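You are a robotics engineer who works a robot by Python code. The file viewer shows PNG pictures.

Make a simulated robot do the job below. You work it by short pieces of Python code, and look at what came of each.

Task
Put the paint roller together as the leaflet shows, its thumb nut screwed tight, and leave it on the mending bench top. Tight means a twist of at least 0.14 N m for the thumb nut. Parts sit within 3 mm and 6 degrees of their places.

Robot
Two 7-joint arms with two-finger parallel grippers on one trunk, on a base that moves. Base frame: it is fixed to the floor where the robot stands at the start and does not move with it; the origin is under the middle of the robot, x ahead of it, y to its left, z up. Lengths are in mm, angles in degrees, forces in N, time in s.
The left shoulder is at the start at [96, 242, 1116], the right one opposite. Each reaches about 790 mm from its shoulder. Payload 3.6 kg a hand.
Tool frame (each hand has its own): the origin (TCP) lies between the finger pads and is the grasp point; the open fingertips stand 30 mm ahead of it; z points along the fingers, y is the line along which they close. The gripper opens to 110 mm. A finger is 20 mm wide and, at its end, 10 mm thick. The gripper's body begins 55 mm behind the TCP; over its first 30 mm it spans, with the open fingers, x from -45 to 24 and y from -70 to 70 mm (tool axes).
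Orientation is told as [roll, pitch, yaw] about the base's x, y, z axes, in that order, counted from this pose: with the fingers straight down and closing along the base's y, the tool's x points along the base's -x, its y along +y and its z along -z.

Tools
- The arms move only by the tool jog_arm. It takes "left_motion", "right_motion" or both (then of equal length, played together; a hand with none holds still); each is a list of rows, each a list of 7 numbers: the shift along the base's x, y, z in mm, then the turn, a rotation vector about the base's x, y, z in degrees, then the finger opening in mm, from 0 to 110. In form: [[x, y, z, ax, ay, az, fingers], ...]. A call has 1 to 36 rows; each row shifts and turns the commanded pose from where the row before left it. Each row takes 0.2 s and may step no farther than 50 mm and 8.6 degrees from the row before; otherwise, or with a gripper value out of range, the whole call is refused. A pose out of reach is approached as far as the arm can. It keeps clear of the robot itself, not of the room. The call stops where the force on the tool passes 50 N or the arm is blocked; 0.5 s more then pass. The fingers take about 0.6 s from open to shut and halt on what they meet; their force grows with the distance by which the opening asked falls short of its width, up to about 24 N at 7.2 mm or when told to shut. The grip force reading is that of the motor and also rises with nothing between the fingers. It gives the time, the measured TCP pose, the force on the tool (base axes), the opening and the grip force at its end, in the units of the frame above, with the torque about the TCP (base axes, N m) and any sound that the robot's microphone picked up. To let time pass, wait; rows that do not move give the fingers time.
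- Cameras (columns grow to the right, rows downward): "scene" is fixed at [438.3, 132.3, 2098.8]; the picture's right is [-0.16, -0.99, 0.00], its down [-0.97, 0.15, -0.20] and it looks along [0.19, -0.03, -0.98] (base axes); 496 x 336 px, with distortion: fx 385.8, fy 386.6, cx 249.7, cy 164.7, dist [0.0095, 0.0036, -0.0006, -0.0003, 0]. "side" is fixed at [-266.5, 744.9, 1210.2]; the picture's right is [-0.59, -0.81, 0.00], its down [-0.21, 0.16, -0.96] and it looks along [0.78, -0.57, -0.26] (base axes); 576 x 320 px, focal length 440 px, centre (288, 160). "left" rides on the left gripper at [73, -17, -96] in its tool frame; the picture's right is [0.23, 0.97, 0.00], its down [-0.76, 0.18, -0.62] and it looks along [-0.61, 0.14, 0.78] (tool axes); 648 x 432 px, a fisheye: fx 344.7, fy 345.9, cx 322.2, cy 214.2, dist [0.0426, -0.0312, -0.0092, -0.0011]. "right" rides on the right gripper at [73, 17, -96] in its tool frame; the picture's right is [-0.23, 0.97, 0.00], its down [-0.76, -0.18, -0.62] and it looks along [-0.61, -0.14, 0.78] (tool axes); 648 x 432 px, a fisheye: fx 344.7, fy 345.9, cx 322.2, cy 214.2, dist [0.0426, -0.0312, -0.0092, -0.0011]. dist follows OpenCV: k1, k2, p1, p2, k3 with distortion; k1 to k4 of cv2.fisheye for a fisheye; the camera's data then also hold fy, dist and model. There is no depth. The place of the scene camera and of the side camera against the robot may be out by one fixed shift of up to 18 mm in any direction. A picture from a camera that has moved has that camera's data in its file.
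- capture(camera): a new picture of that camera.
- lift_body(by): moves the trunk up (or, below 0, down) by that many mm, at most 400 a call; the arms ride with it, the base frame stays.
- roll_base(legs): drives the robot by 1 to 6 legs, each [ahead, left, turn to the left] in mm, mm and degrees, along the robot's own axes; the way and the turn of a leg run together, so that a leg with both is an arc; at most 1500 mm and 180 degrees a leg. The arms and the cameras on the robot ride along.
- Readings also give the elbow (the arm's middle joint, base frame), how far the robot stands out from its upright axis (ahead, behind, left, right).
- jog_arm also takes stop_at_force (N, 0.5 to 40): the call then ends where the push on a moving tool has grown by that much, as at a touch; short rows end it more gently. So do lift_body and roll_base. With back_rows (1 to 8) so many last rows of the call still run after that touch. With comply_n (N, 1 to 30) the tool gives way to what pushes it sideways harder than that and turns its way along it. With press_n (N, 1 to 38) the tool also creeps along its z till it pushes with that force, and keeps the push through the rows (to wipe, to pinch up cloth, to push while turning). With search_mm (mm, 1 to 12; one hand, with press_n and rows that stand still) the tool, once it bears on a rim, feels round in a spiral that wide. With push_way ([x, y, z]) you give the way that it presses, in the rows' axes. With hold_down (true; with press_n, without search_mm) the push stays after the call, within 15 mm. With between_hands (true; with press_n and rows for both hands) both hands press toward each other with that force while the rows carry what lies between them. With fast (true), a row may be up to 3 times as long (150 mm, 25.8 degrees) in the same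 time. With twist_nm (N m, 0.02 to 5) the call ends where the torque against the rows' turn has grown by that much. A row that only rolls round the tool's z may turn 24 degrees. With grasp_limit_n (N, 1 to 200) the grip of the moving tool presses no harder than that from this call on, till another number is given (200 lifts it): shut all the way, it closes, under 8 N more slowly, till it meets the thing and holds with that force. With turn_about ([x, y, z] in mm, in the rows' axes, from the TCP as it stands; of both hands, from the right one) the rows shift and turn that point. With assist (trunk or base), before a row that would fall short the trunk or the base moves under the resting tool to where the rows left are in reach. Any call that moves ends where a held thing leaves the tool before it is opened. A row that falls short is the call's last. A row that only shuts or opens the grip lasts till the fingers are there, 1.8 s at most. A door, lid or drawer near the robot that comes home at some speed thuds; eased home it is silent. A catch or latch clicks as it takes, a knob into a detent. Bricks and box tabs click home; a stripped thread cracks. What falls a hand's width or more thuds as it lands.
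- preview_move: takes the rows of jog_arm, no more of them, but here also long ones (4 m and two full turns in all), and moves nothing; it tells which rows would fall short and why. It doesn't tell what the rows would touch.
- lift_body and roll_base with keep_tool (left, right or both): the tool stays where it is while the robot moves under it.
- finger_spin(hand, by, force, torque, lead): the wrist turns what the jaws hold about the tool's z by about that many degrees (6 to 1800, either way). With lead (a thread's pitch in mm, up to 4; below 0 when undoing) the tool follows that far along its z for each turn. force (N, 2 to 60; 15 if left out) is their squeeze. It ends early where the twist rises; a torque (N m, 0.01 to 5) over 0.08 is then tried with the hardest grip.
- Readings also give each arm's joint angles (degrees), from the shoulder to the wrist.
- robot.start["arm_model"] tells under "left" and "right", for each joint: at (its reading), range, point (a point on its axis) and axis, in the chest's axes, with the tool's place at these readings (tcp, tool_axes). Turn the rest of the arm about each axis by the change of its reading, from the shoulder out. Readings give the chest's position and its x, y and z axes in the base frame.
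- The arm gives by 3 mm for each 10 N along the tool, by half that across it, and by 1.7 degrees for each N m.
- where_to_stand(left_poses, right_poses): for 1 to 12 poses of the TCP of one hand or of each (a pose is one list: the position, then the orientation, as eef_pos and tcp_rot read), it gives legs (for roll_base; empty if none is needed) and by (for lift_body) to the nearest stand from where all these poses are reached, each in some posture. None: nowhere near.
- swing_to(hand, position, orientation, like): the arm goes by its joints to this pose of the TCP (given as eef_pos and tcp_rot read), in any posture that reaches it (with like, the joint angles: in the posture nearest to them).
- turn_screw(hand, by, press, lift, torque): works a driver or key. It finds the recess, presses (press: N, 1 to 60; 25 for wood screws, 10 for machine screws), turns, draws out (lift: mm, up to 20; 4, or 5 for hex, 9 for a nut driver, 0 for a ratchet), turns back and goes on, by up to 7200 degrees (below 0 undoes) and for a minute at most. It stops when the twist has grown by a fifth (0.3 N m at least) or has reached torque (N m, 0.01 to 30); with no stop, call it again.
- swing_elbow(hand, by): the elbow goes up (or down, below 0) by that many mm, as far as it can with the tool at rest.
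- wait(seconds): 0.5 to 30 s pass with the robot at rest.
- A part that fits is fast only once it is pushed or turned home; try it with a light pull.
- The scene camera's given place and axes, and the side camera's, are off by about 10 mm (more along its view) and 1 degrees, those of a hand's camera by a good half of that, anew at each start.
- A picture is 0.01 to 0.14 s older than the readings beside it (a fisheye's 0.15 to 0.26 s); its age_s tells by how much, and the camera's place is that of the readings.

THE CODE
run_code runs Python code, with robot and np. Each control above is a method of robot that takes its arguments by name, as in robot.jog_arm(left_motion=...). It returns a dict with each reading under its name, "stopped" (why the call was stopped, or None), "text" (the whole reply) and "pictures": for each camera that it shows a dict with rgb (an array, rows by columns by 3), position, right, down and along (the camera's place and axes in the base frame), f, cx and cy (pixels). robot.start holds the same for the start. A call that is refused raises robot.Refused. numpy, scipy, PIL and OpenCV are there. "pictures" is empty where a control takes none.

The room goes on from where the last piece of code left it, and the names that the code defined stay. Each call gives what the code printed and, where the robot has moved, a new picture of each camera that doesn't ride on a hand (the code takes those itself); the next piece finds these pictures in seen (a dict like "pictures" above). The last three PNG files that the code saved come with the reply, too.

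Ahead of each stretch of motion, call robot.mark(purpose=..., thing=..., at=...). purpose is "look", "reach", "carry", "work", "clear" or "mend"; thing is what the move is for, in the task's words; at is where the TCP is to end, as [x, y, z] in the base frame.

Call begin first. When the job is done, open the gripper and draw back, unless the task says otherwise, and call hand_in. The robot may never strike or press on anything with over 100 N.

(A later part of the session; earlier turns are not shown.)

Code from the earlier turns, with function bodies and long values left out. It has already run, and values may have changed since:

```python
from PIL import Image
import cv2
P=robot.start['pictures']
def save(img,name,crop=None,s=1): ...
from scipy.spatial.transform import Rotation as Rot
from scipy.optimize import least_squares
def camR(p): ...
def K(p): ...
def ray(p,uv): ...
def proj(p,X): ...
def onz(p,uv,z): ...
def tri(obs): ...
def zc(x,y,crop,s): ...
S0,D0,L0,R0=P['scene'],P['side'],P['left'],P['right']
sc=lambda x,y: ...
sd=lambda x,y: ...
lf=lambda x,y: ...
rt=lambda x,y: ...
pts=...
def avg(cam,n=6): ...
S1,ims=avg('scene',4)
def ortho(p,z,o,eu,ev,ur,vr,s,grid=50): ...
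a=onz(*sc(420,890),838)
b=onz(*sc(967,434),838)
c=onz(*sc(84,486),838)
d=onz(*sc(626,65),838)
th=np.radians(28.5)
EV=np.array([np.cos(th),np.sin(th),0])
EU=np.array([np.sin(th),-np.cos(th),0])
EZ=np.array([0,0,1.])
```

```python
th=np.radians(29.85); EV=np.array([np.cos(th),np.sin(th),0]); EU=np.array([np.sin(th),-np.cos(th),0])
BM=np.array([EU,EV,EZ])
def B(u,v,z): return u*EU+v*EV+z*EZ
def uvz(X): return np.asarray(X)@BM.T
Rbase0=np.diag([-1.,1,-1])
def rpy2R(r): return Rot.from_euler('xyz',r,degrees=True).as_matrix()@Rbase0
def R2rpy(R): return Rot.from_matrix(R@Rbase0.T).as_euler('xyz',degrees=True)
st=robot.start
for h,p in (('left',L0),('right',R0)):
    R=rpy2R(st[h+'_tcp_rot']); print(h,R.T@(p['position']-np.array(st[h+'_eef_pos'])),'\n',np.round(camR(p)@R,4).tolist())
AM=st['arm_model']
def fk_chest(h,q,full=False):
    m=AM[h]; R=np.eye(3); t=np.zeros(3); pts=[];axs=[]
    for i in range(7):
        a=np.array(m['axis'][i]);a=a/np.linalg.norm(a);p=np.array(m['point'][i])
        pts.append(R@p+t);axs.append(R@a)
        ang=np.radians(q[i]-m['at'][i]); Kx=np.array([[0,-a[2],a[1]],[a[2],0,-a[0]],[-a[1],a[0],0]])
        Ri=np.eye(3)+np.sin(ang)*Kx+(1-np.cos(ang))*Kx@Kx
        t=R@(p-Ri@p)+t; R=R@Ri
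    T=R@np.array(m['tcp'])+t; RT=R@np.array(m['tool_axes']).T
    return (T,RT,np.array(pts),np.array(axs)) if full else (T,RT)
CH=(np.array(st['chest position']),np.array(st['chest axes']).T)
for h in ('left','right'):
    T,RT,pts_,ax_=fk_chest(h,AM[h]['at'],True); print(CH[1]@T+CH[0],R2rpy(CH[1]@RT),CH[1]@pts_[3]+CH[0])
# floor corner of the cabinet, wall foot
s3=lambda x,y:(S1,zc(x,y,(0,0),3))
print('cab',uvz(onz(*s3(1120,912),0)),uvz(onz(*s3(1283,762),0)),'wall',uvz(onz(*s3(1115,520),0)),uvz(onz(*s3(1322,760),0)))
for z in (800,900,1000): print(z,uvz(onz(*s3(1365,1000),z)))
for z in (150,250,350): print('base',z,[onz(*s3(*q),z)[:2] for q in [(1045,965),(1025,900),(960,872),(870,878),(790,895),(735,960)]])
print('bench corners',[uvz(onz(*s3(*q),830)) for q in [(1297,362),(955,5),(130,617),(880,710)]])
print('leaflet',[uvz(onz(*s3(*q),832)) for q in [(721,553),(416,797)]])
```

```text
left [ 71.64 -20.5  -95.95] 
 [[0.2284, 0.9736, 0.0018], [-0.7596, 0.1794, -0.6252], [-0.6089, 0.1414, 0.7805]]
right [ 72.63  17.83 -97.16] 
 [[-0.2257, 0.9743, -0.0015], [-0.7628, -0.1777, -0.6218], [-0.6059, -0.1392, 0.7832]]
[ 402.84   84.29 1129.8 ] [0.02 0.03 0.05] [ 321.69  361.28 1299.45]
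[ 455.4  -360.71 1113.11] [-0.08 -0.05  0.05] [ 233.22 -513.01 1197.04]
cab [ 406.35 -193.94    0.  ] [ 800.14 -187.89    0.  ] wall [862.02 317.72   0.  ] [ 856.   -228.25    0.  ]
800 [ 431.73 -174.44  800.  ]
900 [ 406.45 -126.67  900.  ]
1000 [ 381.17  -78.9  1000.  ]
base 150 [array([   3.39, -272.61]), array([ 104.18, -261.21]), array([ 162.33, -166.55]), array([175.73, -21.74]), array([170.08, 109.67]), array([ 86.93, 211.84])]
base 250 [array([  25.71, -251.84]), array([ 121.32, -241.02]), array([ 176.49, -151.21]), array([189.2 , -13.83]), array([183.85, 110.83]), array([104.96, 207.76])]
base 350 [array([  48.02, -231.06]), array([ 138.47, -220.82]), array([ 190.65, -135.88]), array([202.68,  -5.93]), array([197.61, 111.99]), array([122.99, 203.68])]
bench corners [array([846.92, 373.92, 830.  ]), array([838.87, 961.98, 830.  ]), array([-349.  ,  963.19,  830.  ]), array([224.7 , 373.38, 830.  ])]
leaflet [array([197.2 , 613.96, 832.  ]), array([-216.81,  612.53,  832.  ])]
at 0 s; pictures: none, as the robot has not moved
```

```python
def unit(a): a=np.array(a,float); return a/np.linalg.norm(a)
def toolR(az,tilt,roll=0):
    """az: heading of the lean (deg from +v toward -u, ccw), tilt from straight down; camera behind/below; roll about tool z"""
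    f=np.cos(np.radians(az))*EV-np.sin(np.radians(az))*EU
    t=np.radians(tilt); z=f*np.sin(t)-EZ*np.cos(t); x=-f*np.cos(t)-EZ*np.sin(t); y=np.cross(z,x)
    return np.c_[x,y,z]@Rot.from_euler('z',roll,degrees=True).as_matrix()
def chest_at(u,v,head,dz=0):
    Rz=Rot.from_euler('z',head,degrees=True).as_matrix()
    return (B(u,v,dz)+Rz@CH[0],Rz@CH[1])
def ik(h,T,R,ch,q0,iters=60,wel=0.0):
    Tc=ch[1].T@(T-ch[0]); Rc=ch[1].T@R; q=np.array(q0,float); rg=np.array(AM[h]['range'])
    for it in range(iters):
        t,r,p,a=fk_chest(h,q,True)
        e=np.r_[(Tc-t)/200,Rot.from_matrix(Rc@r.T).as_rotvec()]
        if np.linalg.norm(e)<1e-3 and it>0: break
        J=np.r_[np.cross(a,t-p).T/200,a.T]
        act=np.ones(7,bool)
        for k in range(3):
            Ja=J*act; dq=Ja.T@np.linalg.solve(Ja@Ja.T+1e-3*np.eye(6),e)
            dq=np.degrees(dq); m=np.abs(dq).max()
            if m>15: dq*=15/m
            bad=((q+dq<rg[:,0])|(q+dq>rg[:,1]))&act
            if not bad.any(): break
            act&=~bad
        q=np.clip(q+dq,rg[:,0],rg[:,1])
    t,r,p,a=fk_chest(h,q,True)
    err=np.linalg.norm(np.r_[(Tc-t)/200,Rot.from_matrix(Rc@r.T).as_rotvec()])
    return q,err,uvz(ch[1]@p[3]+ch[0])
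rng=np.random.default_rng(0)
def sols(h,T,R,ch,n=40):
    rg=np.array(AM[h]['range']);out=[]
    for i in range(n):
        q0=rg[:,0]+(rg[:,1]-rg[:,0])*rng.random(7); q0[:4]=np.array([90,50,-60,80])+rng.normal(0,1,4)*[40,30,40,15]; q0=np.clip(q0,rg[:,0],rg[:,1])
        q,e,el=ik(h,T,R,ch,q0,40)
        if e<5e-3: out.append((q,el,np.min(np.minimum(q-rg[:,0],rg[:,1]-q))))
    return out
def show(name,h,T,R,ch,n=30):
    s=sols(h,T,R,ch,n); print(name,h,len(s))
    for sg in (-1,1):
        ss=[x for x in s if x[0][5]*sg>0 and x[1][2]>930]
        ss.sort(key=lambda x:-x[2])
        for x in ss[:2]: print('    ',np.round(x[0]).astype(int),np.round(x[1]).astype(int),round(x[2]))
for nm,px,z in [('capA',(711,479),840),('capB',(634,406),840),('nut',(874,443),848),('sleeve0',(805,405),863),('sleeve1',(585,165),863),('handle0',(575,695),849),('handle1',(452,550),849),('tip',(456,272),849),('collar',(175,499),849)]:
    print(nm,uvz(onz(*sc(*px),z)))
ch=chest_at(170,110,20)
keys=[('capA top','right',B(645,465,870),toolR(-20,0)),
('capB','right',B(638,535,865),toolR(-15,42)),
('sleeve','right',B(720,575,880),toolR(0,0)),
('nut','right',B(745,415,865),toolR(-10,0)),
('cap1 high','right',B(440,590,1150),toolR(45,42)),
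('cap1 low','right',B(440,590,885),toolR(45,42)),
('sleeve high','right',B(440,590,1250),toolR(45,90)),
('sleeve low','right',B(440,590,990),toolR(45,90)),
('nut on','right',B(430,600,1135),toolR(0,0)),
('handle','left',B(475,505,866),toolR(0,35)),
]
import time;t0=time.time()
for k in keys: show(*k,ch)
print(time.time()-t0)
```

```text
capA [646.43 463.38 840.  ]
capB [640.32 534.22 840.  ]
nut [745.13 413.12 848.  ]
sleeve0 [719.75 461.58 863.  ]
sleeve1 [719.27 681.89 863.  ]
handle0 [474.38 410.7  849.  ]
handle1 [475.42 535.09 849.  ]
tip [605.45 681.37 849.  ]
collar [353.86 677.83 849.  ]
capA top right 27
     [ 116   79 -116  114  115  -92   72] [ 737  198 1125] 30
     [  40   71  -28  114  116 -120   83] [ 725  188 1030] 30
     [ 125   78 -127  114 -118   89 -161] [ 736  201 1136] 11
     [ 118   78 -119  114 -120   91 -162] [ 737  199 1128] 10
capB right 20
     [ 102   83 -113  126   49  -58   88] [ 738  175 1106] 18
     [  97   83 -108  126   49  -59   87] [ 738  174 1103] 18
     [-31 145 -10 126 162  40 -36] [ 640  324 1280] 2
     [ 123   81 -136  126 -162   56 -118] [ 738  183 1122] 2
sleeve right 21
     [  77   60  -60   76  115 -116   42] [ 707  286 1054] 48
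     [  91   62  -81   76  118 -106   38] [ 712  286 1087] 46
     [  90   62  -81   76 -128  106  151] [ 712  286 1086] 21
     [  99   62  -93   76 -121  100  154] [ 713  288 1105] 18
nut right 16
     [ 57  92 -57 105 116 -93  42] [ 737  132 1117] 39
     [ 60  92 -60 105 116 -93  42] [ 737  132 1117] 39
     [ 66  -3  66 105  55 157  26] [478 418 942] 7
     [  78   91  -78  105 -121   94  166] [ 737  132 1114] 6
cap1 high right 18
     [  88   45  -35  110  129 -115   43] [ 671  356 1084] 34
     [  88   44  -34  110  129 -116   44] [ 669  358 1081] 34
     [  91   48  -40  110 -122  109  150] [ 680  346 1097] 22
     [ 102   54  -56  110 -109   96  155] [ 695  322 1133] 17
cap1 low right 27
     [ 107   60 -114  117   89  -34   13] [ 710  294 1120] 27
     [ 90  62 -93 117  89 -45  13] [ 713  282 1080] 27
     [  90   62  -93  117 -114   45  170] [ 713  282 1080] 2
     [ 131   49 -145  117 -101   13 -170] [ 682  324 1199] 2
sleeve high right 25
     [125  72 -90 119 131 -19 -14] [ 729  226 1165] 25
     [128  72 -93 119 134 -18 -16] [ 728  224 1169] 25
     [-39 109  72 119 -40  14 143] [ 726  217 1189] 25
     [  66   18    8  119 -138  102  145] [566 400 966] 25
sleeve low right 24
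     [ 28  58 -25 120 124 -22 -52] [691 193 954] 24
     [  75   72  -84  120 -127  -17 -152] [ 729  222 1065] 20
     [ 25  53 -19 120 -77  28 122] [676 191 931] 24
     [ 25  53 -20 120 -76  27 122] [679 191 935] 24
nut on right 12
     [ 129   32  -92   85  160 -132   93] [ 607  386 1243] 4
     [ 129   32  -91   85  160 -132   94] [ 607  386 1242] 4
     [ 116   30  -72   85 -147  156  162] [ 604  409 1194] 8
     [ 118   31  -75   85 -141  151  165] [ 606  406 1202] 7
handle left 0
4.453840255737305
at 0 s; pictures: none, as the robot has not moved
```

```python
RC={};
for h,p in (('left',L0),('right',R0)):
    R=rpy2R(st[h+'_tcp_rot']);T=np.array(st[h+'_eef_pos'])
    im=cv2.resize(p['rgb'],None,fx=2,fy=2,interpolation=cv2.INTER_CUBIC)
    for y in (-55,55):
        for x in (-10,10):
            pts_=np.array([T+R@np.array([x,y,z]) for z in (30,20,10,0,-10,-20,-30)])
            uv=proj(p,pts_)
            print(h,x,y,uv[0]*2+0.5)
            for q in uv: cv2.circle(im,(int(q[0]*2+1),int(q[1]*2+1)),2,(255,0,0),-1)
    save(im,h+'.png')
ch=chest_at(190,100,8)
for k in keys: show(*k,ch)
```

```text
left -10 -55 [405.16 322.9 ]
left 10 -55 [409.5  239.15]
left -10 55 [876.23 415.49]
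left 10 55 [911.87 346.39]
right -10 -55 [425.22 415.92]
right 10 -55 [390.63 346.79]
right -10 55 [893.9  325.44]
right 10 55 [890.52 242.7 ]
capA top right 13
     [ 106   54 -105  104  117  -92   75] [ 747  202 1123] 40
     [  85   55  -78  104  116 -110   81] [ 745  193 1063] 40
     [  64   48  -48  103 -162  134  171] [722 194 992] 1
     [  64   48  -48  103 -162  134  171] [722 194 992] 1
capB right 22
     [  97   58 -105  116   54  -63   90] [ 753  178 1091] 28
     [ 79  59 -84 116  56 -70  83] [ 750  165 1048] 28
     [ 113   54 -125  116 -159   56 -111] [ 748  198 1138] 5
     [  99   58 -107  116 -160   62 -123] [ 753  181 1097] 4
sleeve right 18
     [  94   36  -83   60  117 -107   36] [ 700  286 1081] 47
     [  86   34  -65   60  110 -118   40] [ 693  287 1051] 46
     [ 103   36 -103   60 -112   96  153] [ 700  290 1116] 19
     [  85   34  -65   60 -150  118  140] [ 692  288 1049] 14
nut right 20
     [  73   66  -63   99  115 -112   54] [ 757  126 1054] 45
     [  74   66  -65   99  115 -110   54] [ 757  126 1057] 45
     [  64   63  -51   99 -146  118  157] [ 751  127 1032] 15
     [  68   65  -56   99 -142  115  159] [ 754  126 1043] 13
cap1 high right 14
     [115  35 -75  96 128 -81  22] [ 693  287 1184] 36
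     [116  35 -77  96 128 -80  21] [ 694  285 1188] 36
     [  92   22  -40   96 -137  116  141] [ 651  338 1084] 27
     [  96   25  -47   96 -128  108  146] [ 666  327 1104] 26
cap1 low right 25
     [ 89  39 -89 103  93 -50  11] [ 706  272 1058] 41
     [ 78  37 -75 103  91 -61  11] [ 697  264 1016] 41
     [  59   28  -48  103 -140   84  143] [653 255 935] 24
     [  58   28  -47  103 -141   85  141] [649 254 931] 23
sleeve high right 26
     [107  47 -71 108 116 -24  -3] [ 732  236 1145] 36
     [ 89  39 -47 108 104 -42   9] [ 713  267 1079] 36
     [127  49 -96 108 -25  11 129] [ 728  214 1209] 36
     [ 135   47 -107  108   16   11   91] [ 721  207 1235] 35
sleeve low right 26
     [ 53  40 -49 109 114 -24 -43] [689 195 938] 35
     [ 61  45 -61 109 129 -16 -58] [710 200 972] 35
     [ 71  48 -74 109 -20  10  83] [ 723  208 1004] 35
     [ 72  48 -75 109 -13  10  77] [ 724  209 1009] 35
nut on right 12
     [ 120    7  -78   63  156 -143   94] [ 571  370 1219] 8
     [ 123    8  -83   63  157 -137   89] [ 572  365 1232] 7
     [ 119    7  -75   63 -142  147  159] [ 570  373 1213] 13
     [ 153   -6 -144   63  -48   98  163] [ 486  316 1341] 3
handle left 21
     [  87  -15  -93   80   91 -130  161] [ 207  504 1039] 8
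     [  75  -15  -81   80   83 -145  160] [201 483 985] 8
     [  69  -16  -76   80  136  150 -144] [201 467 964] 7
     [ 104  -18 -110   80 -149  108  -90] [ 223  502 1117] 5
at 0 s; pictures: left.png, right.png
```

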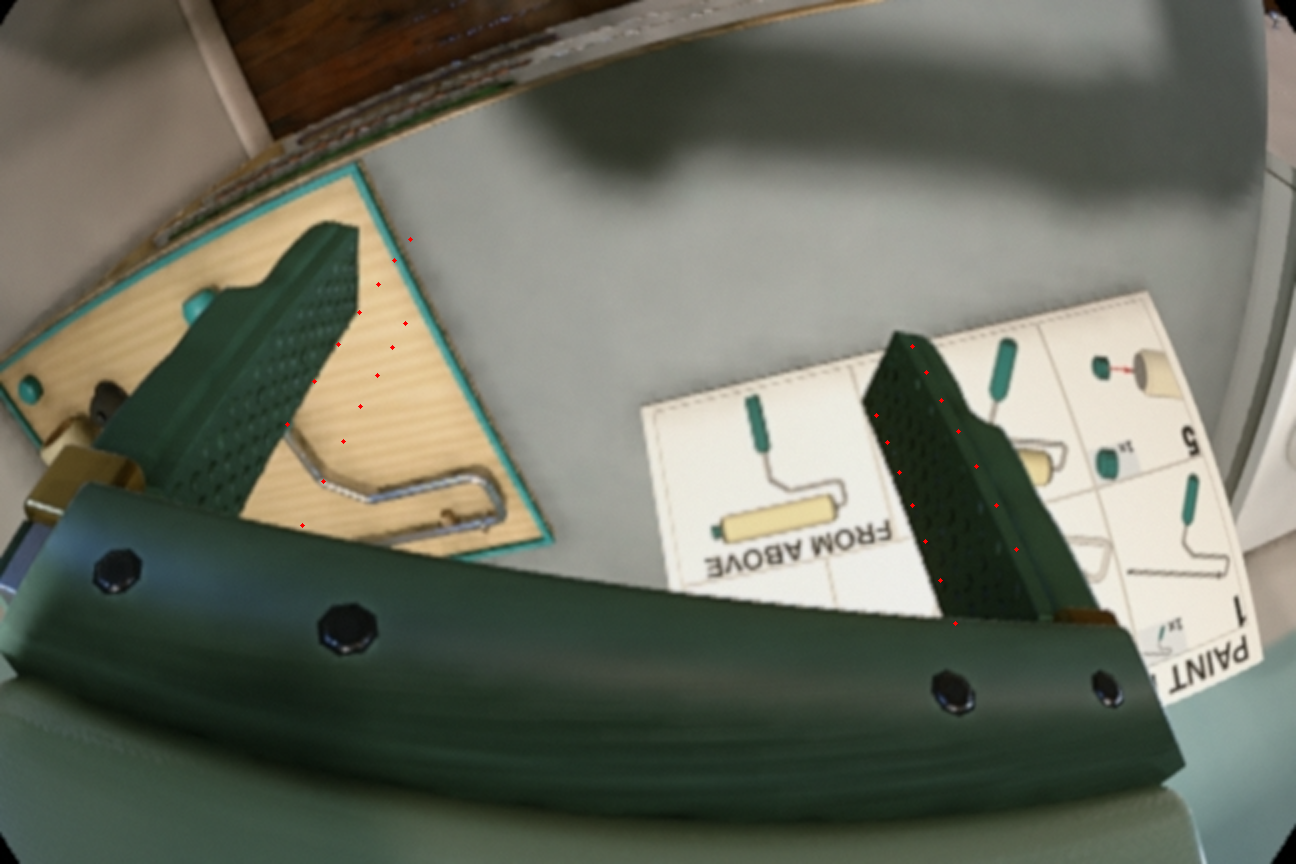

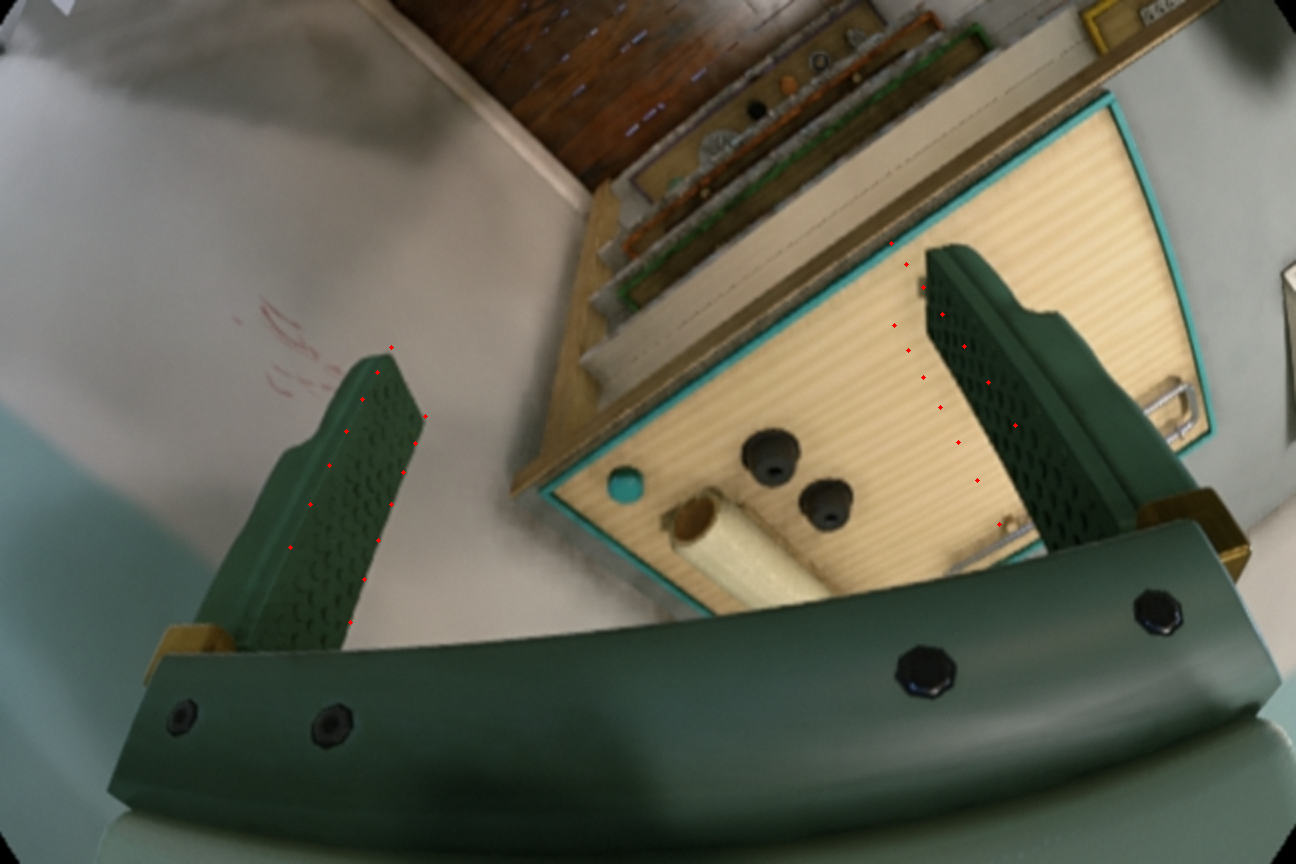

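```python
def standR(R,hd):
    """lying frame (tip +u, handle -v) -> standing, handle toward heading hd (0: -v, -45: -u-v)"""
    return (Rot.from_euler('z',hd,degrees=True)*Rot.from_rotvec(-EV*np.pi/2)).as_matrix()@R
print(uvz(standR(EU,0)))
def keyset(ax,hd,tl=30):
    d=Rot.from_euler('z',hd,degrees=True).apply(-EV); A=B(*ax,0)
    RL=standR(toolR(0,tl),hd)
    az=hd+90
    k=[('handle','left',B(475,512,866),toolR(0,tl)),
    ('stand','left',A+d*160+EZ*981-RL[:,2]*18,RL),
    ('sleeve','right',B(720,572,880),toolR(0,0)),
    ('cap1 high','right',A+EZ*1150,toolR(az,42)),
    ('cap1 low','right',A+EZ*885,toolR(az,42)),
    ('sleeve high','right',A+EZ*1250,toolR(az,90)),
    ('sleeve low','right',A+EZ*980,toolR(az,90)),
    ('nut on','right',A+EZ*1135,toolR(0,0))]
    return k
for sd_ in [(215,105,0),(210,105,-4)]:
    print('=====',sd_)
    ch=chest_at(*sd_)
    for k in keyset((520,560),-60): show(*k,ch,24)
```

```text
[0. 0. 1.]
===== (215, 105, 0)
handle left 17
     [ 105   -2 -108   97  103 -111  167] [ 241  561 1121] 5
     [  97    0 -101   97  102 -122  170] [ 232  565 1084] 2
     [ 111   -4 -115   97 -138  101  -78] [ 249  551 1153] 19
     [ 113   -5 -116   97 -135   98  -76] [ 253  547 1162] 18
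stand left 22
     [ 117   49 -137  123 -118  -45  -56] [ -30  609 1153] 10
     [ 53  55 -59 123 155 -37  16] [-86 551 976] 9
     [  94   58 -109  123   12   33  129] [ -70  595 1082] 21
     [  90   59 -103  123    7   32  135] [ -74  591 1071] 21
sleeve right 12
     [  94   22  -83   53  116 -108   36] [ 698  283 1079] 45
     [  94   21  -81   53  115 -109   36] [ 698  283 1076] 44
     [  86   19  -62   53 -158  121  137] [ 687  286 1044] 6
     [  85   18  -59   53 -161  123  135] [ 684  286 1039] 3
cap1 high right 13
     [106  30 -62  99 118 -92  38] [ 731  245 1150] 45
     [108  31 -65  99 119 -89  37] [ 732  240 1159] 45
     [ 104   29  -60   99 -119   95  162] [ 729  249 1142] 10
     [ 162   19 -141   99  -21   36  139] [ 630  175 1367] 6
cap1 low right 21
     [ 87  37 -88 106  82 -53  27] [ 744  210 1049] 38
     [ 88  37 -89 106  82 -52  27] [ 745  211 1052] 38
     [ 115   30 -124  106 -115   24 -157] [ 730  242 1164] 15
     [  66   32  -60  106 -141   75  162] [713 199 963] 10
sleeve high right 22
     [ 137   46 -108  113   -1   -4  118] [ 750  140 1246] 31
     [ 138   46 -109  113  -15   -4  133] [ 749  139 1250] 31
     [ 123   47  -90  113 -115   13 -144] [ 764  153 1198] 28
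     [ 134   47 -103  113 -146    5 -103] [ 755  142 1234] 18
sleeve low right 18
     [ 70  46 -77 113 -41  -5 110] [754 142 998] 31
     [ 70  46 -77 113 -40  -5 109] [754 142 998] 31
     [ 72  47 -79 113 126   6 -62] [ 756  144 1005] 31
     [ 76  47 -83 113 114   9 -50] [ 759  147 1016] 31
nut on right 15
     [ 122    9  -82   66  157 -138   84] [ 635  312 1229] 7
     [ 120    8  -77   66  157 -143   88] [ 635  317 1219] 7
     [ 120    8  -77   66 -137  144  154] [ 635  317 1217] 18
     [ 121    8  -78   66 -134  142  156] [ 635  316 1221] 16
===== (210, 105, -4)
handle left 17
     [ 131  -14 -135  100  111  -70  159] [ 293  493 1242] 9
     [ 119   -4 -122  100  106  -91  166] [ 270  545 1190] 6
     [ 126  -10 -130  100 -115   78  -62] [ 284  515 1224] 13
     [  76    5  -79  100  147  159 -136] [224 553 983] 5
stand left 22
     [ 40  57 -44 125 148 -39  23] [-85 546 959] 16
     [ 114   57 -134  125 -125  -40  -55] [ -41  614 1136] 13
     [  88   64 -102  125    8   31  133] [ -73  598 1072] 19
     [ 72  65 -83 125 -10  30 150] [ -82  586 1039] 19
sleeve right 17
     [  96   12  -87   41  118 -105   29] [ 667  288 1087] 35
     [  95   12  -83   41  116 -107   29] [ 667  288 1083] 35
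     [  96   12  -85   41 -130  106  142] [ 667  288 1086] 30
     [  95   12  -82   41 -134  108  141] [ 667  288 1082] 30
cap1 high right 20
     [104  23 -59  94 117 -95  36] [ 713  240 1140] 46
     [102  23 -57  94 117 -98  37] [ 711  243 1134] 46
     [ 149   23 -122   94  -51   45  154] [ 667  175 1322] 18
     [  90   11  -37   94 -150  122  142] [ 673  281 1074] 14
cap1 low right 22
     [ 75  29 -71 101  83 -67  21] [714 194 993] 43
     [ 67  26 -60 101  82 -76  20] [696 192 959] 43
     [  67   26  -61  101 -140   75  158] [697 192 961] 14
     [ 126   15 -140  101 -100    5 -149] [ 678  256 1219] 7
sleeve high right 23
     [124  42 -92 108  81  -9  32] [ 750  143 1208] 36
     [ 87  29 -44 108  87 -48  23] [ 732  206 1065] 36
     [ 131   41 -101  108 -127    2 -122] [ 743  136 1234] 36
     [ 134   40 -106  108  131    2  -18] [ 738  134 1246] 33
sleeve low right 22
     [ 71  40 -76 108  -4  -1  70] [739 134 991] 36
     [ 67  40 -71 108  77  -4 -12] [733 131 977] 36
     [ 72  41 -77 108 141   1 -76] [740 135 993] 23
     [  70   40  -75  108 -147    1 -148] [738 134 988] 17
nut on right 11
     [ 121    2  -78   58  155 -142   81] [ 613  306 1223] 9
     [ 118    1  -73   58  155 -148   87] [ 613  311 1211] 9
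at 0 s; pictures: none, as the robot has not moved
```

```python
D1,_=avg('side',4)
LOG=[]
def rd(r,hands=('left','right')):
    global ST
    ST=r
    print('t',r.get('time'),'stopped',r.get('stopped'))
    for h in hands:
        print(' ',h,'uvz',uvz(r[h+'_eef_pos']),'rot',r[h+'_tcp_rot'],'F',uvz(r[h+'_contact_force']),'M',uvz(r[h+'_torque']),'gap',r[h+'_finger_gap'],'grip',r[h+'_gripper_force'])
        print('     q',r[h+'_joint angles'],'elbow',uvz(r[h+'_elbow']).round())
robot.mark(purpose='reach',thing='end cap',at=[650,-493,1111])
r=robot.roll_base(legs=[[195,-133,0]])
print(r['text']); rd(r)
VIEWS={}
def snap(h,name,n=3):
    p,_=avg(h,n); p['T']=np.array(ST[h+'_eef_pos'],float); p['R']=rpy2R(ST[h+'_tcp_rot']); p['hand']=h; p['gap']=ST[h+'_finger_gap']
    VIEWS[name]=p; return p
for h in ('left','right'):
    p=snap(h,h[0]+'1'); save(p['rgb'],h+'.png',None,2)
    print(h,p['R'].T@(p['position']-p['T']))
```

```text
time: 3.4
left_eef_pos: [603.3, -48.2, 1127.4]
left_tcp_rot: [0.0, 0.2, 0.0]
left_contact_force: [0.1, 0.8, 0.2]
left_torque: [-0.02, 0.02, 0.04]
left_finger_gap: 109.9
left_gripper_force: 0.0
left_joint angles: [142.1, 27.8, -97.4, 108.3, 162.6, -110.4, 114.0]
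left_elbow: [521.8, 230.1, 1298.0]
right_eef_pos: [655.3, -494.0, 1112.0]
right_tcp_rot: [-0.1, -0.1, -0.1]
right_contact_force: [0.4, 0.1, 0.4]
right_torque: [0.0, 0.0, 0.0]
right_finger_gap: 110.0
right_gripper_force: 0.0
right_joint angles: [133.5, 65.0, -94.8, 102.7, 163.7, -141.7, 95.5]
right_elbow: [430.0, -646.6, 1198.0]
trunk travel left (down, up): [-233.0, 530.0]
robot x, y, heading: [200.9, -132.1, -0.0]
stands out: [508.0, 279.0, 422.0, 580.0]
chest position: [276.3, -132.3, 1120.1]
chest axes: [[0.9768, -0.0014, -0.2144], [0.0015, 1.0, 0.0003], [0.2144, -0.0006, 0.9768]]
t 3.4 stopped None
  left uvz [ 342.09  499.27 1127.4 ] rot [0.0, 0.2, 0.0] F [-0.64  0.48  0.2 ] M [-0.03 -0.01  0.04] gap 109.9 grip 0.0
     q [142.1, 27.8, -97.4, 108.3, 162.6, -110.4, 114.0] elbow [  60.  567. 1298.]
  right uvz [ 754.62  322.48 1112.  ] rot [-0.1, -0.1, -0.1] F [0.11 0.4  0.4 ] M [0. 0. 0.] gap 110.0 grip 0.0
     q [133.5, 65.0, -94.8, 102.7, 163.7, -141.7, 95.5] elbow [ 775.   51. 1198.]
left [ 74.34 -17.8  -96.84]
right [ 72.26  17.61 -95.86]
at 3 s; pictures: scene, side, left.png, right.png
```

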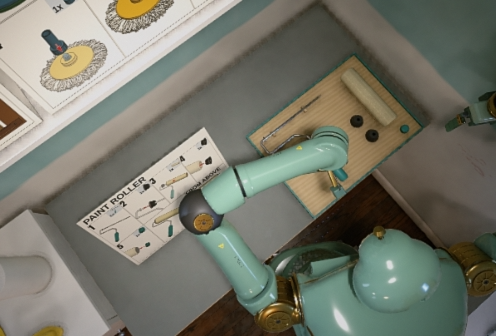

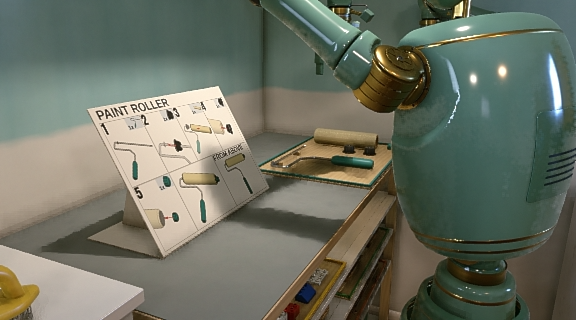

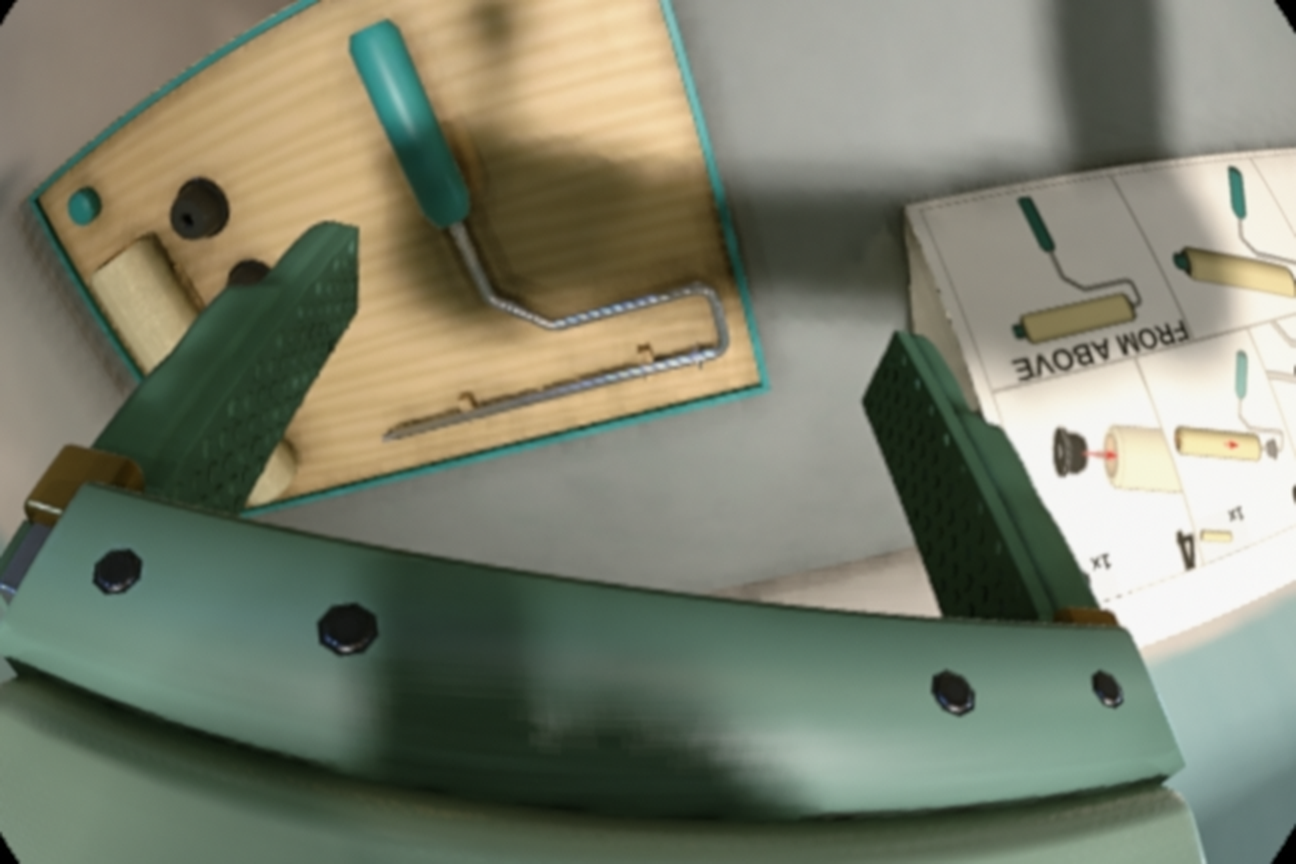

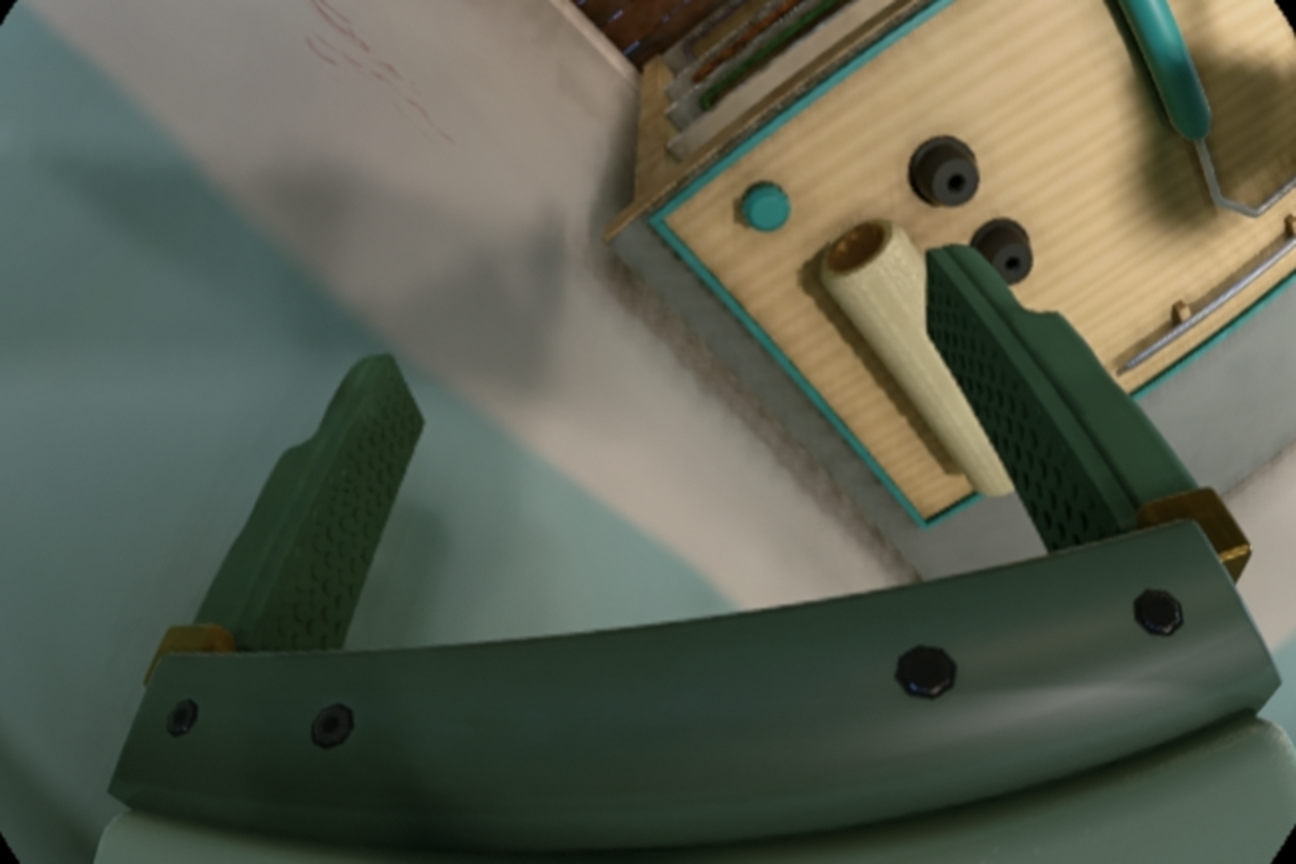

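```python
L1,R1=VIEWS['l1'],VIEWS['r1']
for a,b in ((L0,L1),(R0,R1)): print(b['position']-a['position'],np.degrees(Rot.from_matrix(camR(b).T@camR(a)).as_rotvec()))
def grid(p,crop,s,name,step=10,gamma=1.0):
    im=p['rgb'] if isinstance(p,dict) else p
    im=(255*(im/255.)**gamma).astype(np.uint8)
    a=np.array(Image.fromarray(im).crop(crop).resize(((crop[2]-crop[0])*s,(crop[3]-crop[1])*s),Image.BICUBIC))
    for x in range(-(-crop[0]//step)*step,crop[2],step):
        X=int((x-crop[0]+0.5)*s); cv2.line(a,(X,0),(X,6),(255,255,0),1); cv2.putText(a,str(x),(X-10,17),0,0.35,(255,0,0),1)
    for y in range(-(-crop[1]//step)*step,crop[3],step):
        Y=int((y-crop[1]+0.5)*s); cv2.line(a,(0,Y),(6,Y),(255,255,0),1); cv2.putText(a,str(y),(8,Y+4),0,0.35,(255,0,0),1)
    Image.fromarray(a).save(name); return a
_=grid(L1,(0,0,240,260),5,'a.png',20,0.8)
_=grid(R1,(290,40,648,280),4,'b.png',20,0.8)
_=grid(L1,(170,90,470,240),5,'c.png',20,0.8)
```

```text
[ 198.2 -131.3    0.4] [ 0.04  0.07 -0.14]
[ 199.8 -133.3   -0.5] [-0.11  0.07 -0.15]
at 3 s; pictures: a.png, b.png, c.png
```

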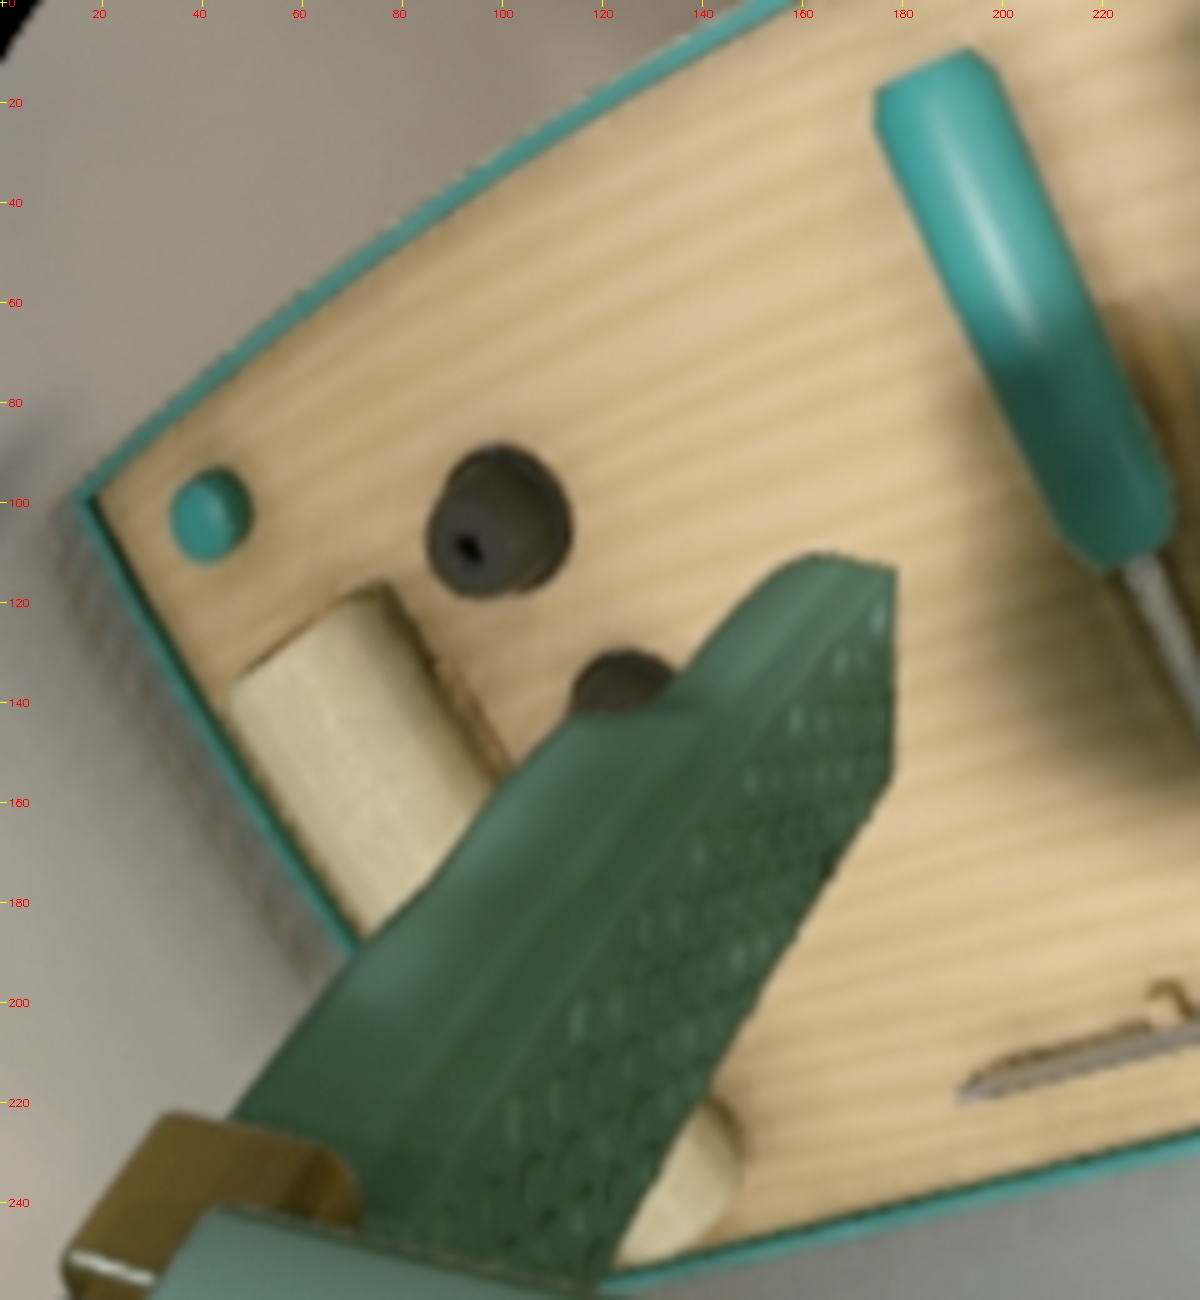

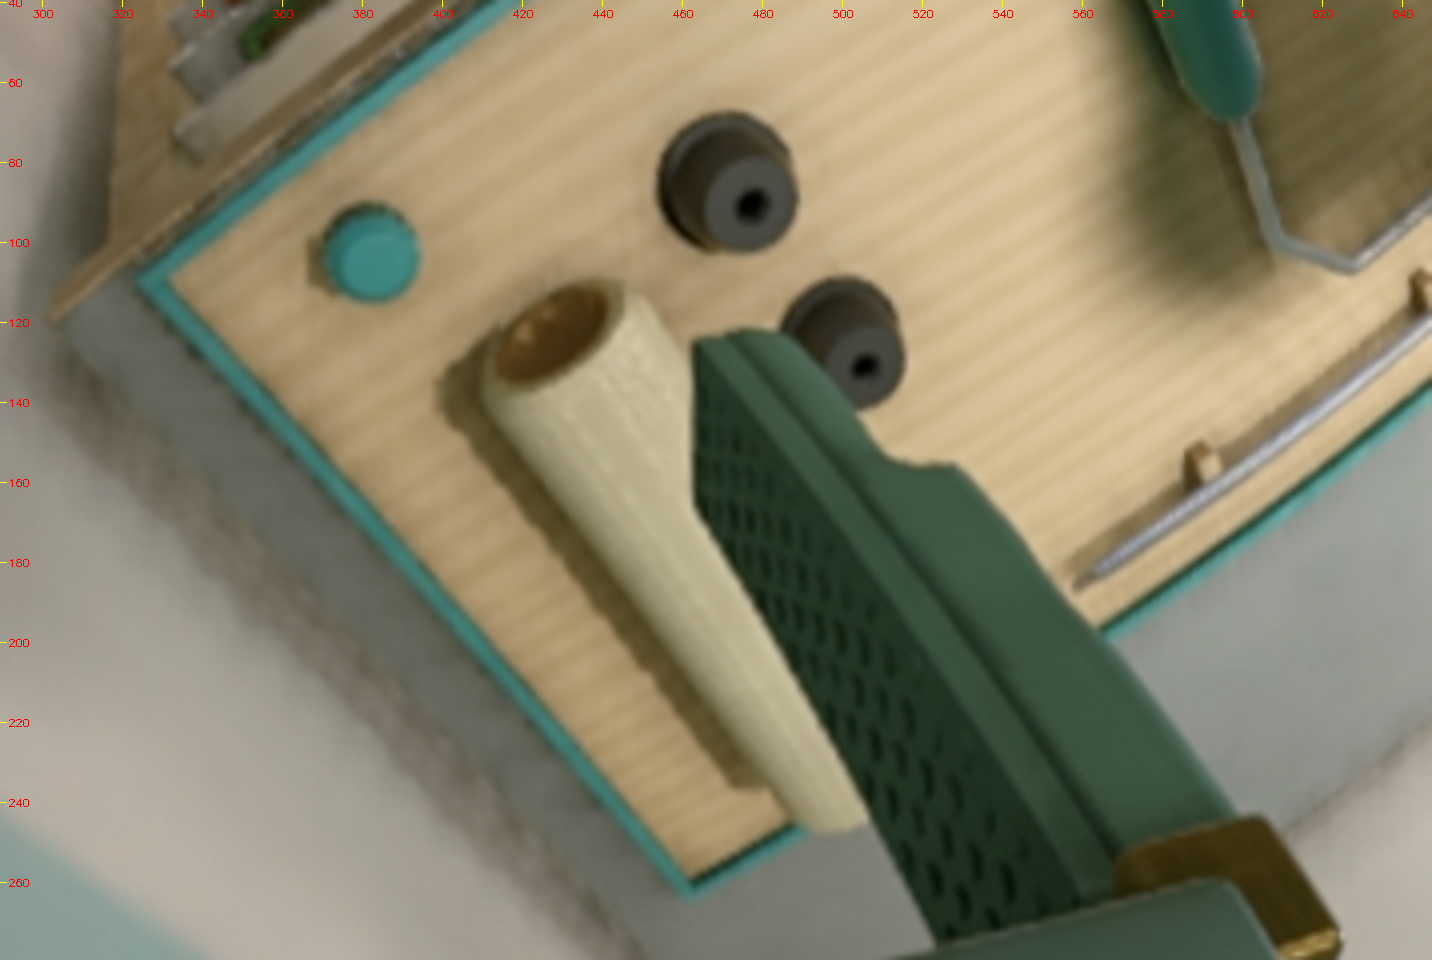

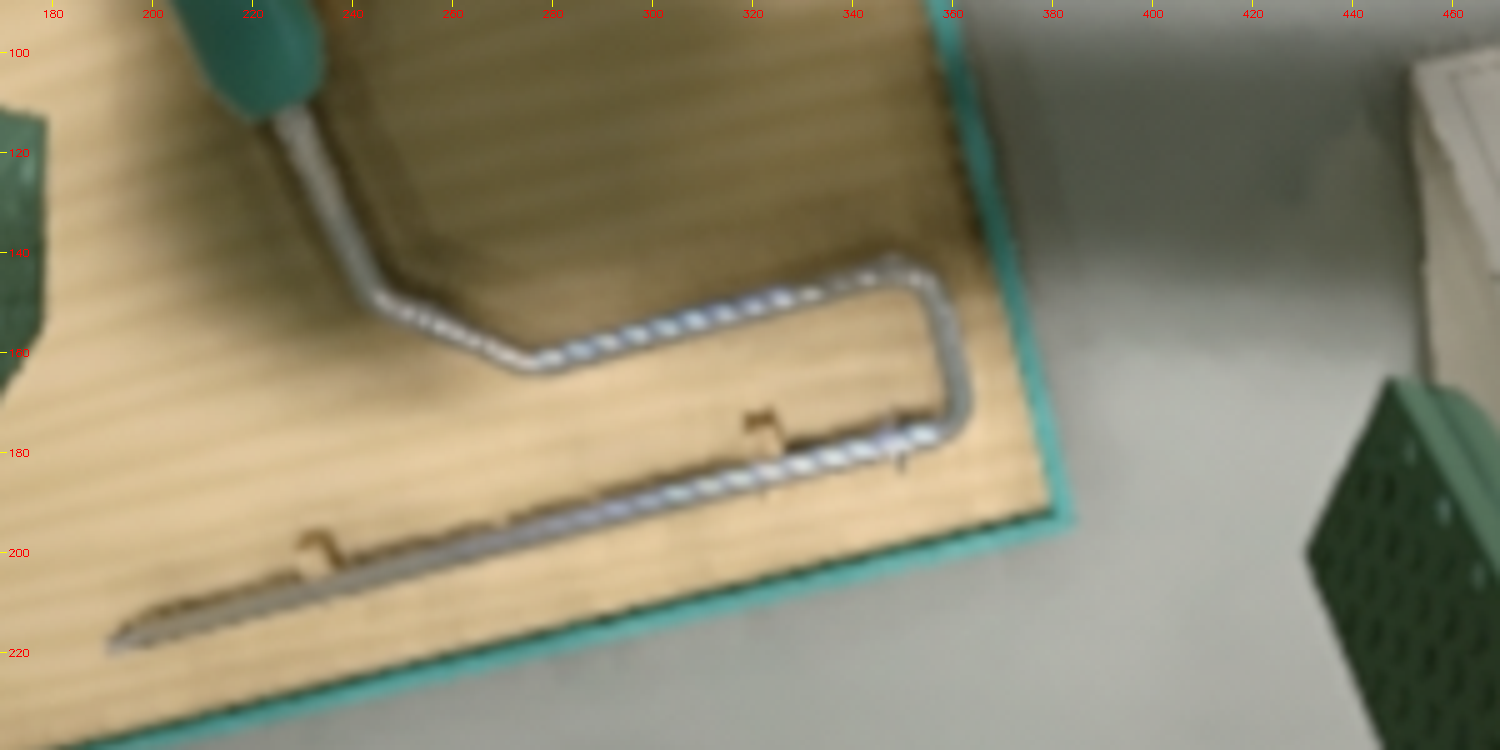

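```python
for h,p,n in (('left',L0,'l0'),('right',R0,'r0')):
    p['T']=np.array(st[h+'_eef_pos'],float);p['R']=rpy2R(st[h+'_tcp_rot']);p['hand']=h;p['gap']=st[h+'_finger_gap'];VIEWS[n]=p
VIEWS['scene']=S1;VIEWS['side']=D1
def orth(M):
    U,_,Vt=np.linalg.svd(M); return U@Vt
NOM={'left':(np.array([73.,-17.3,-96]),orth(np.array([[0.227,0.974,0],[-0.761,0.178,-0.623],[-0.607,0.141,0.782]]))),
     'right':(np.array([73.,17.3,-96]),orth(np.array([[-0.227,0.974,0],[-0.761,-0.178,-0.623],[-0.607,-0.141,0.782]])))}
def toolpose(p):
    t,Rc=NOM[p['hand']]
    R=orth(orth(camR(p)).T@Rc+p['R']); T=(p['position']-R@t+p['T'])/2
    return T,R
OBS=[]
def ob(view,crop,s,**kw):
    for k,(x,y) in kw.items(): OBS.append((view,k,np.array(zc(x,y,crop,s)),0.6))
ob('scene',(230,40),5,tNL=(420,886),tNR=(963,433),tFL=(87,487),tFR=(625,68),nut=(876,442),capA=(718,470),capB=(641,397),tip=(458,271),collar=(175,500),b1=(388,482),b2=(324,477))
ob('side',(250,115),6,tNL=(722,419),tNR=(924,180),nut=(848,178),capA=(720,194),capB=(596,183),tip=(333,183),b1=(388,255),b2=(305,262))
ob('l0',(0,0),2,tNL=(354,168),tFL=(548,540),nut=(27,390),collar=(487,519),b1=(323,482),b2=(370,498))
ob('r0',(0,0),2,tNL=(1110,97),tFL=(1210,432),collar=(1180,432))
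ob('r0',(260,190),6,tNR=(80,340),nut=(318,325),capA=(766,272),capB=(932,412))
ob('l1',(0,0),5,tNR=(82,495),nut=(201,521),capA=(468,547),tip=(958,1098))
ob('l1',(170,90),5,tFL=(1064,516),collar=(898,440),b1=(378,299),b2=(531,364))
ob('r1',(290,40),4,tNR=(149,282),tFR=(691,891),nut=(374,263),capA=(752,204),capB=(864,366),tip=(1075,586),b1=(1281,244),b2=(1352,267))
ob('scene',(65,115),6,lBR=(1054,416),lBL=(442,902),lTL=(68,653),lTR=(834,72))
ob('side',(70,75),5,lBR=(997,572),lBL=(468,912),lTL=(85,170),lTR=(741,54))
ob('l0',(310,135),4,lBR=(42,275),lBL=(1056,42),lTL=(1288,780))
ob('l1',(170,90),5,lBR=(1413,66))
FOBS=[]  # hand, gap, sx, sy, uv
def fob(h,gap,crop,s,lst):
    for sx,sy,x,y in lst: FOBS.append((h,gap,sx,sy,np.array(zc(x,y,crop,s))))
fob('left',109.9,(0,0),5,[(1,-1,897,568),(-1,-1,893,775)])
fob('left',109.9,(170,90),5,[(1,1,1388,378),(-1,1,1305,553)])
fob('right',110,(290,40),4,[(1,1,693,341),(-1,1,694,503)])
fob('right',110,(0,0),2,[(1,-1,389,354),(-1,-1,424,421)])
CAL={}
def camof(p,cal,dv=None):
    q=dict(p)
    if 'hand' in p:
        T,R=toolpose(p)
        if dv is not None: T=T+dv[:3]; R=Rot.from_rotvec(np.radians(dv[3:])).as_matrix()@R
        t,Rc=NOM[p['hand']]; c=cal[p['hand']]
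        q['position']=T+R@(t+c[:3]); M=Rot.from_rotvec(np.radians(c[3:])).as_matrix()@Rc@R.T
        q['Tt'],q['Rt']=T,R
    else:
        c=cal['scene' if p.get('model')=='radial' else 'side']
        q['position']=p['position']+c[:3]; M=Rot.from_rotvec(np.radians(c[3:])).as_matrix()@orth(camR(p))
    q['right'],q['down'],q['along']=M
    return q
def toolcam(h,cal=None):
    cal=cal or CAL; t,Rc=NOM[h]; c=cal[h]; q=dict(VIEWS[h[0]+'0']); q['position']=t+c[:3]
    q['right'],q['down'],q['along']=Rot.from_rotvec(np.radians(c[3:])).as_matrix()@Rc
    return q
EXTRA=[]
def BA(verbose=True):
    global PT,FG,DV
    names=sorted({o[1] for o in OBS}); names=[n for n in names if sum(o[1]==n for o in OBS)>1]
    vs=sorted({o[0] for o in OBS if 'hand' in VIEWS[o[0]]})
    z6={k:np.zeros(6) for k in ('scene','side','left','right')}
    X0=[tri([(camof(VIEWS[o[0]],CAL or z6),o[2]) for o in OBS if o[1]==n])[0] for n in names]
    x0=np.r_[np.zeros(24),[10,1.5,30],np.zeros(6*len(vs)),np.ravel(X0)]
    def un(x):
        cal={k:x[6*i:6*i+6] for i,k in enumerate(z6)}; dv={v:x[27+6*i:33+6*i] for i,v in enumerate(vs)}
        return cal,x[24:27],dv,dict(zip(names,x[27+6*len(vs):].reshape(-1,3)))
    byv={}
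    for o in OBS:
        if o[1] in names: byv.setdefault(o[0],[]).append(o)
    def res(x,det=False):
        cal,fg,dv,pt=un(x); r=[];info=[]
        for v,os_ in byv.items():
            c=camof(VIEWS[v],cal,dv.get(v)); e=np.atleast_2d(proj(c,[pt[o[1]] for o in os_]))-np.array([o[2] for o in os_])
            r.append((e/np.array([o[3] for o in os_])[:,None]).ravel())
            if det: info+=[(v,o[1],ee.round(1)) for o,ee in zip(os_,e) if np.linalg.norm(ee)>1.1]
        tc={h:toolcam(h,cal) for h in ('left','right')}
        for h,gap,sx,sy,uv in FOBS:
            e=proj(tc[h],[sx*fg[0],sy*(gap/2+fg[1]),fg[2]])-uv; r.append(e/0.7)
            if det and np.linalg.norm(e)>1.1: info.append((h,'finger',gap,sx,sy,e.round(1)))
        for k in cal: r.append(cal[k]/(np.array([12,12,15,.8,.8,.8]) if k in('scene','side') else np.array([3.5,3.5,3.5,.45,.45,.45])))
        r.append((fg-[10,1.0,30])/[.5,2,1.0])
        for v in dv: r.append(dv[v]/np.array([.7,.7,.7,.08,.08,.08]))
        tz=[pt[k][2] for k in('tNL','tNR','tFL','tFR')]; r.append((np.array(tz)-np.mean(tz))/0.3)
        r.append([(pt['capA'][2]-pt['capB'][2])/.3,(pt['lBR'][2]-pt['lBL'][2])/.5,(pt['lTR'][2]-pt['lTL'][2])/.5])
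        for f in EXTRA: r.append(np.atleast_1d(f(pt)))
        if det: return info
        return np.concatenate(r)
    s=least_squares(res,x0,loss='soft_l1',f_scale=2,x_scale='jac')
    cal,FG,DV,PT=un(s.x); CAL.update(cal)
    sg=np.sqrt(np.diag(np.linalg.inv(s.jac.T@s.jac))); cs,_,_,ps=un(sg)
    if verbose:
        print('cost',s.cost,len(s.fun)-len(x0),'finger',FG)
        for k in cal: print(k,cal[k],'+-',cs[k])
        for k in PT: print(k,uvz(PT[k]),'+-',ps[k])
        print(res(s.x,True))
BA()
def C(name): return camof(VIEWS[name],CAL,DV.get(name))
```

```text
cost 30.188123511164584 98 finger [ 9.83  3.36 29.84]
scene [-4.78  0.63 -4.53 -0.46  0.34 -0.75] +- [7.24 7.03 4.77 0.34 0.31 0.15]
side [-10.01   9.48 -15.2    0.45   0.03   0.15] +- [5.49 4.52 4.96 0.22 0.2  0.29]
left [-1.63  4.03 -0.2   0.77 -0.05 -0.53] +- [1.24 0.56 1.95 0.23 0.16 0.1 ]
right [ 0.31 -1.37  1.14 -0.05  0.34  0.74] +- [1.26 0.64 1.93 0.21 0.18 0.11]
b1 [475.56 606.58 826.65] +- [2.15 1.14 2.9 ]
b2 [443.8  637.47 826.56] +- [2.21 1.16 2.95]
capA [650.71 469.01 832.67] +- [1.93 1.05 2.69]
capB [646.15 539.9  832.65] +- [2.18 1.17 2.7 ]
collar [356.15 690.94 825.49] +- [2.42 1.33 3.39]
lBL [-224.66  632.76  808.28] +- [2.12 2.86 2.92]
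lBR [197.16 627.05 808.15] +- [2.03 1.41 2.91]
lTL [-222.7   781.67 1069.9 ] +- [2.23 3.15 2.72]
lTR [ 200.49  777.31 1069.95] +- [3.01 2.29 2.74]
nut [751.35 415.68 822.94] +- [2.08 1.18 2.96]
tFL [318.28 737.74 815.54] +- [2.46 1.53 2.73]
tFR [811.18 731.6  815.56] +- [3.45 1.75 2.73]
tNL [312.39 385.71 815.56] +- [1.59 1.09 2.71]
tNR [806.67 380.49 815.52] +- [2.01 1.46 2.72]
tip [609.82 688.54 826.37] +- [2.63 1.31 3.07]
[('side', 'lBR', array([ 0.2, -1.3])), ('r0', 'tFL', array([ 1.2, -0.1]))]
at 3 s; pictures: none, as the robot has not moved
```

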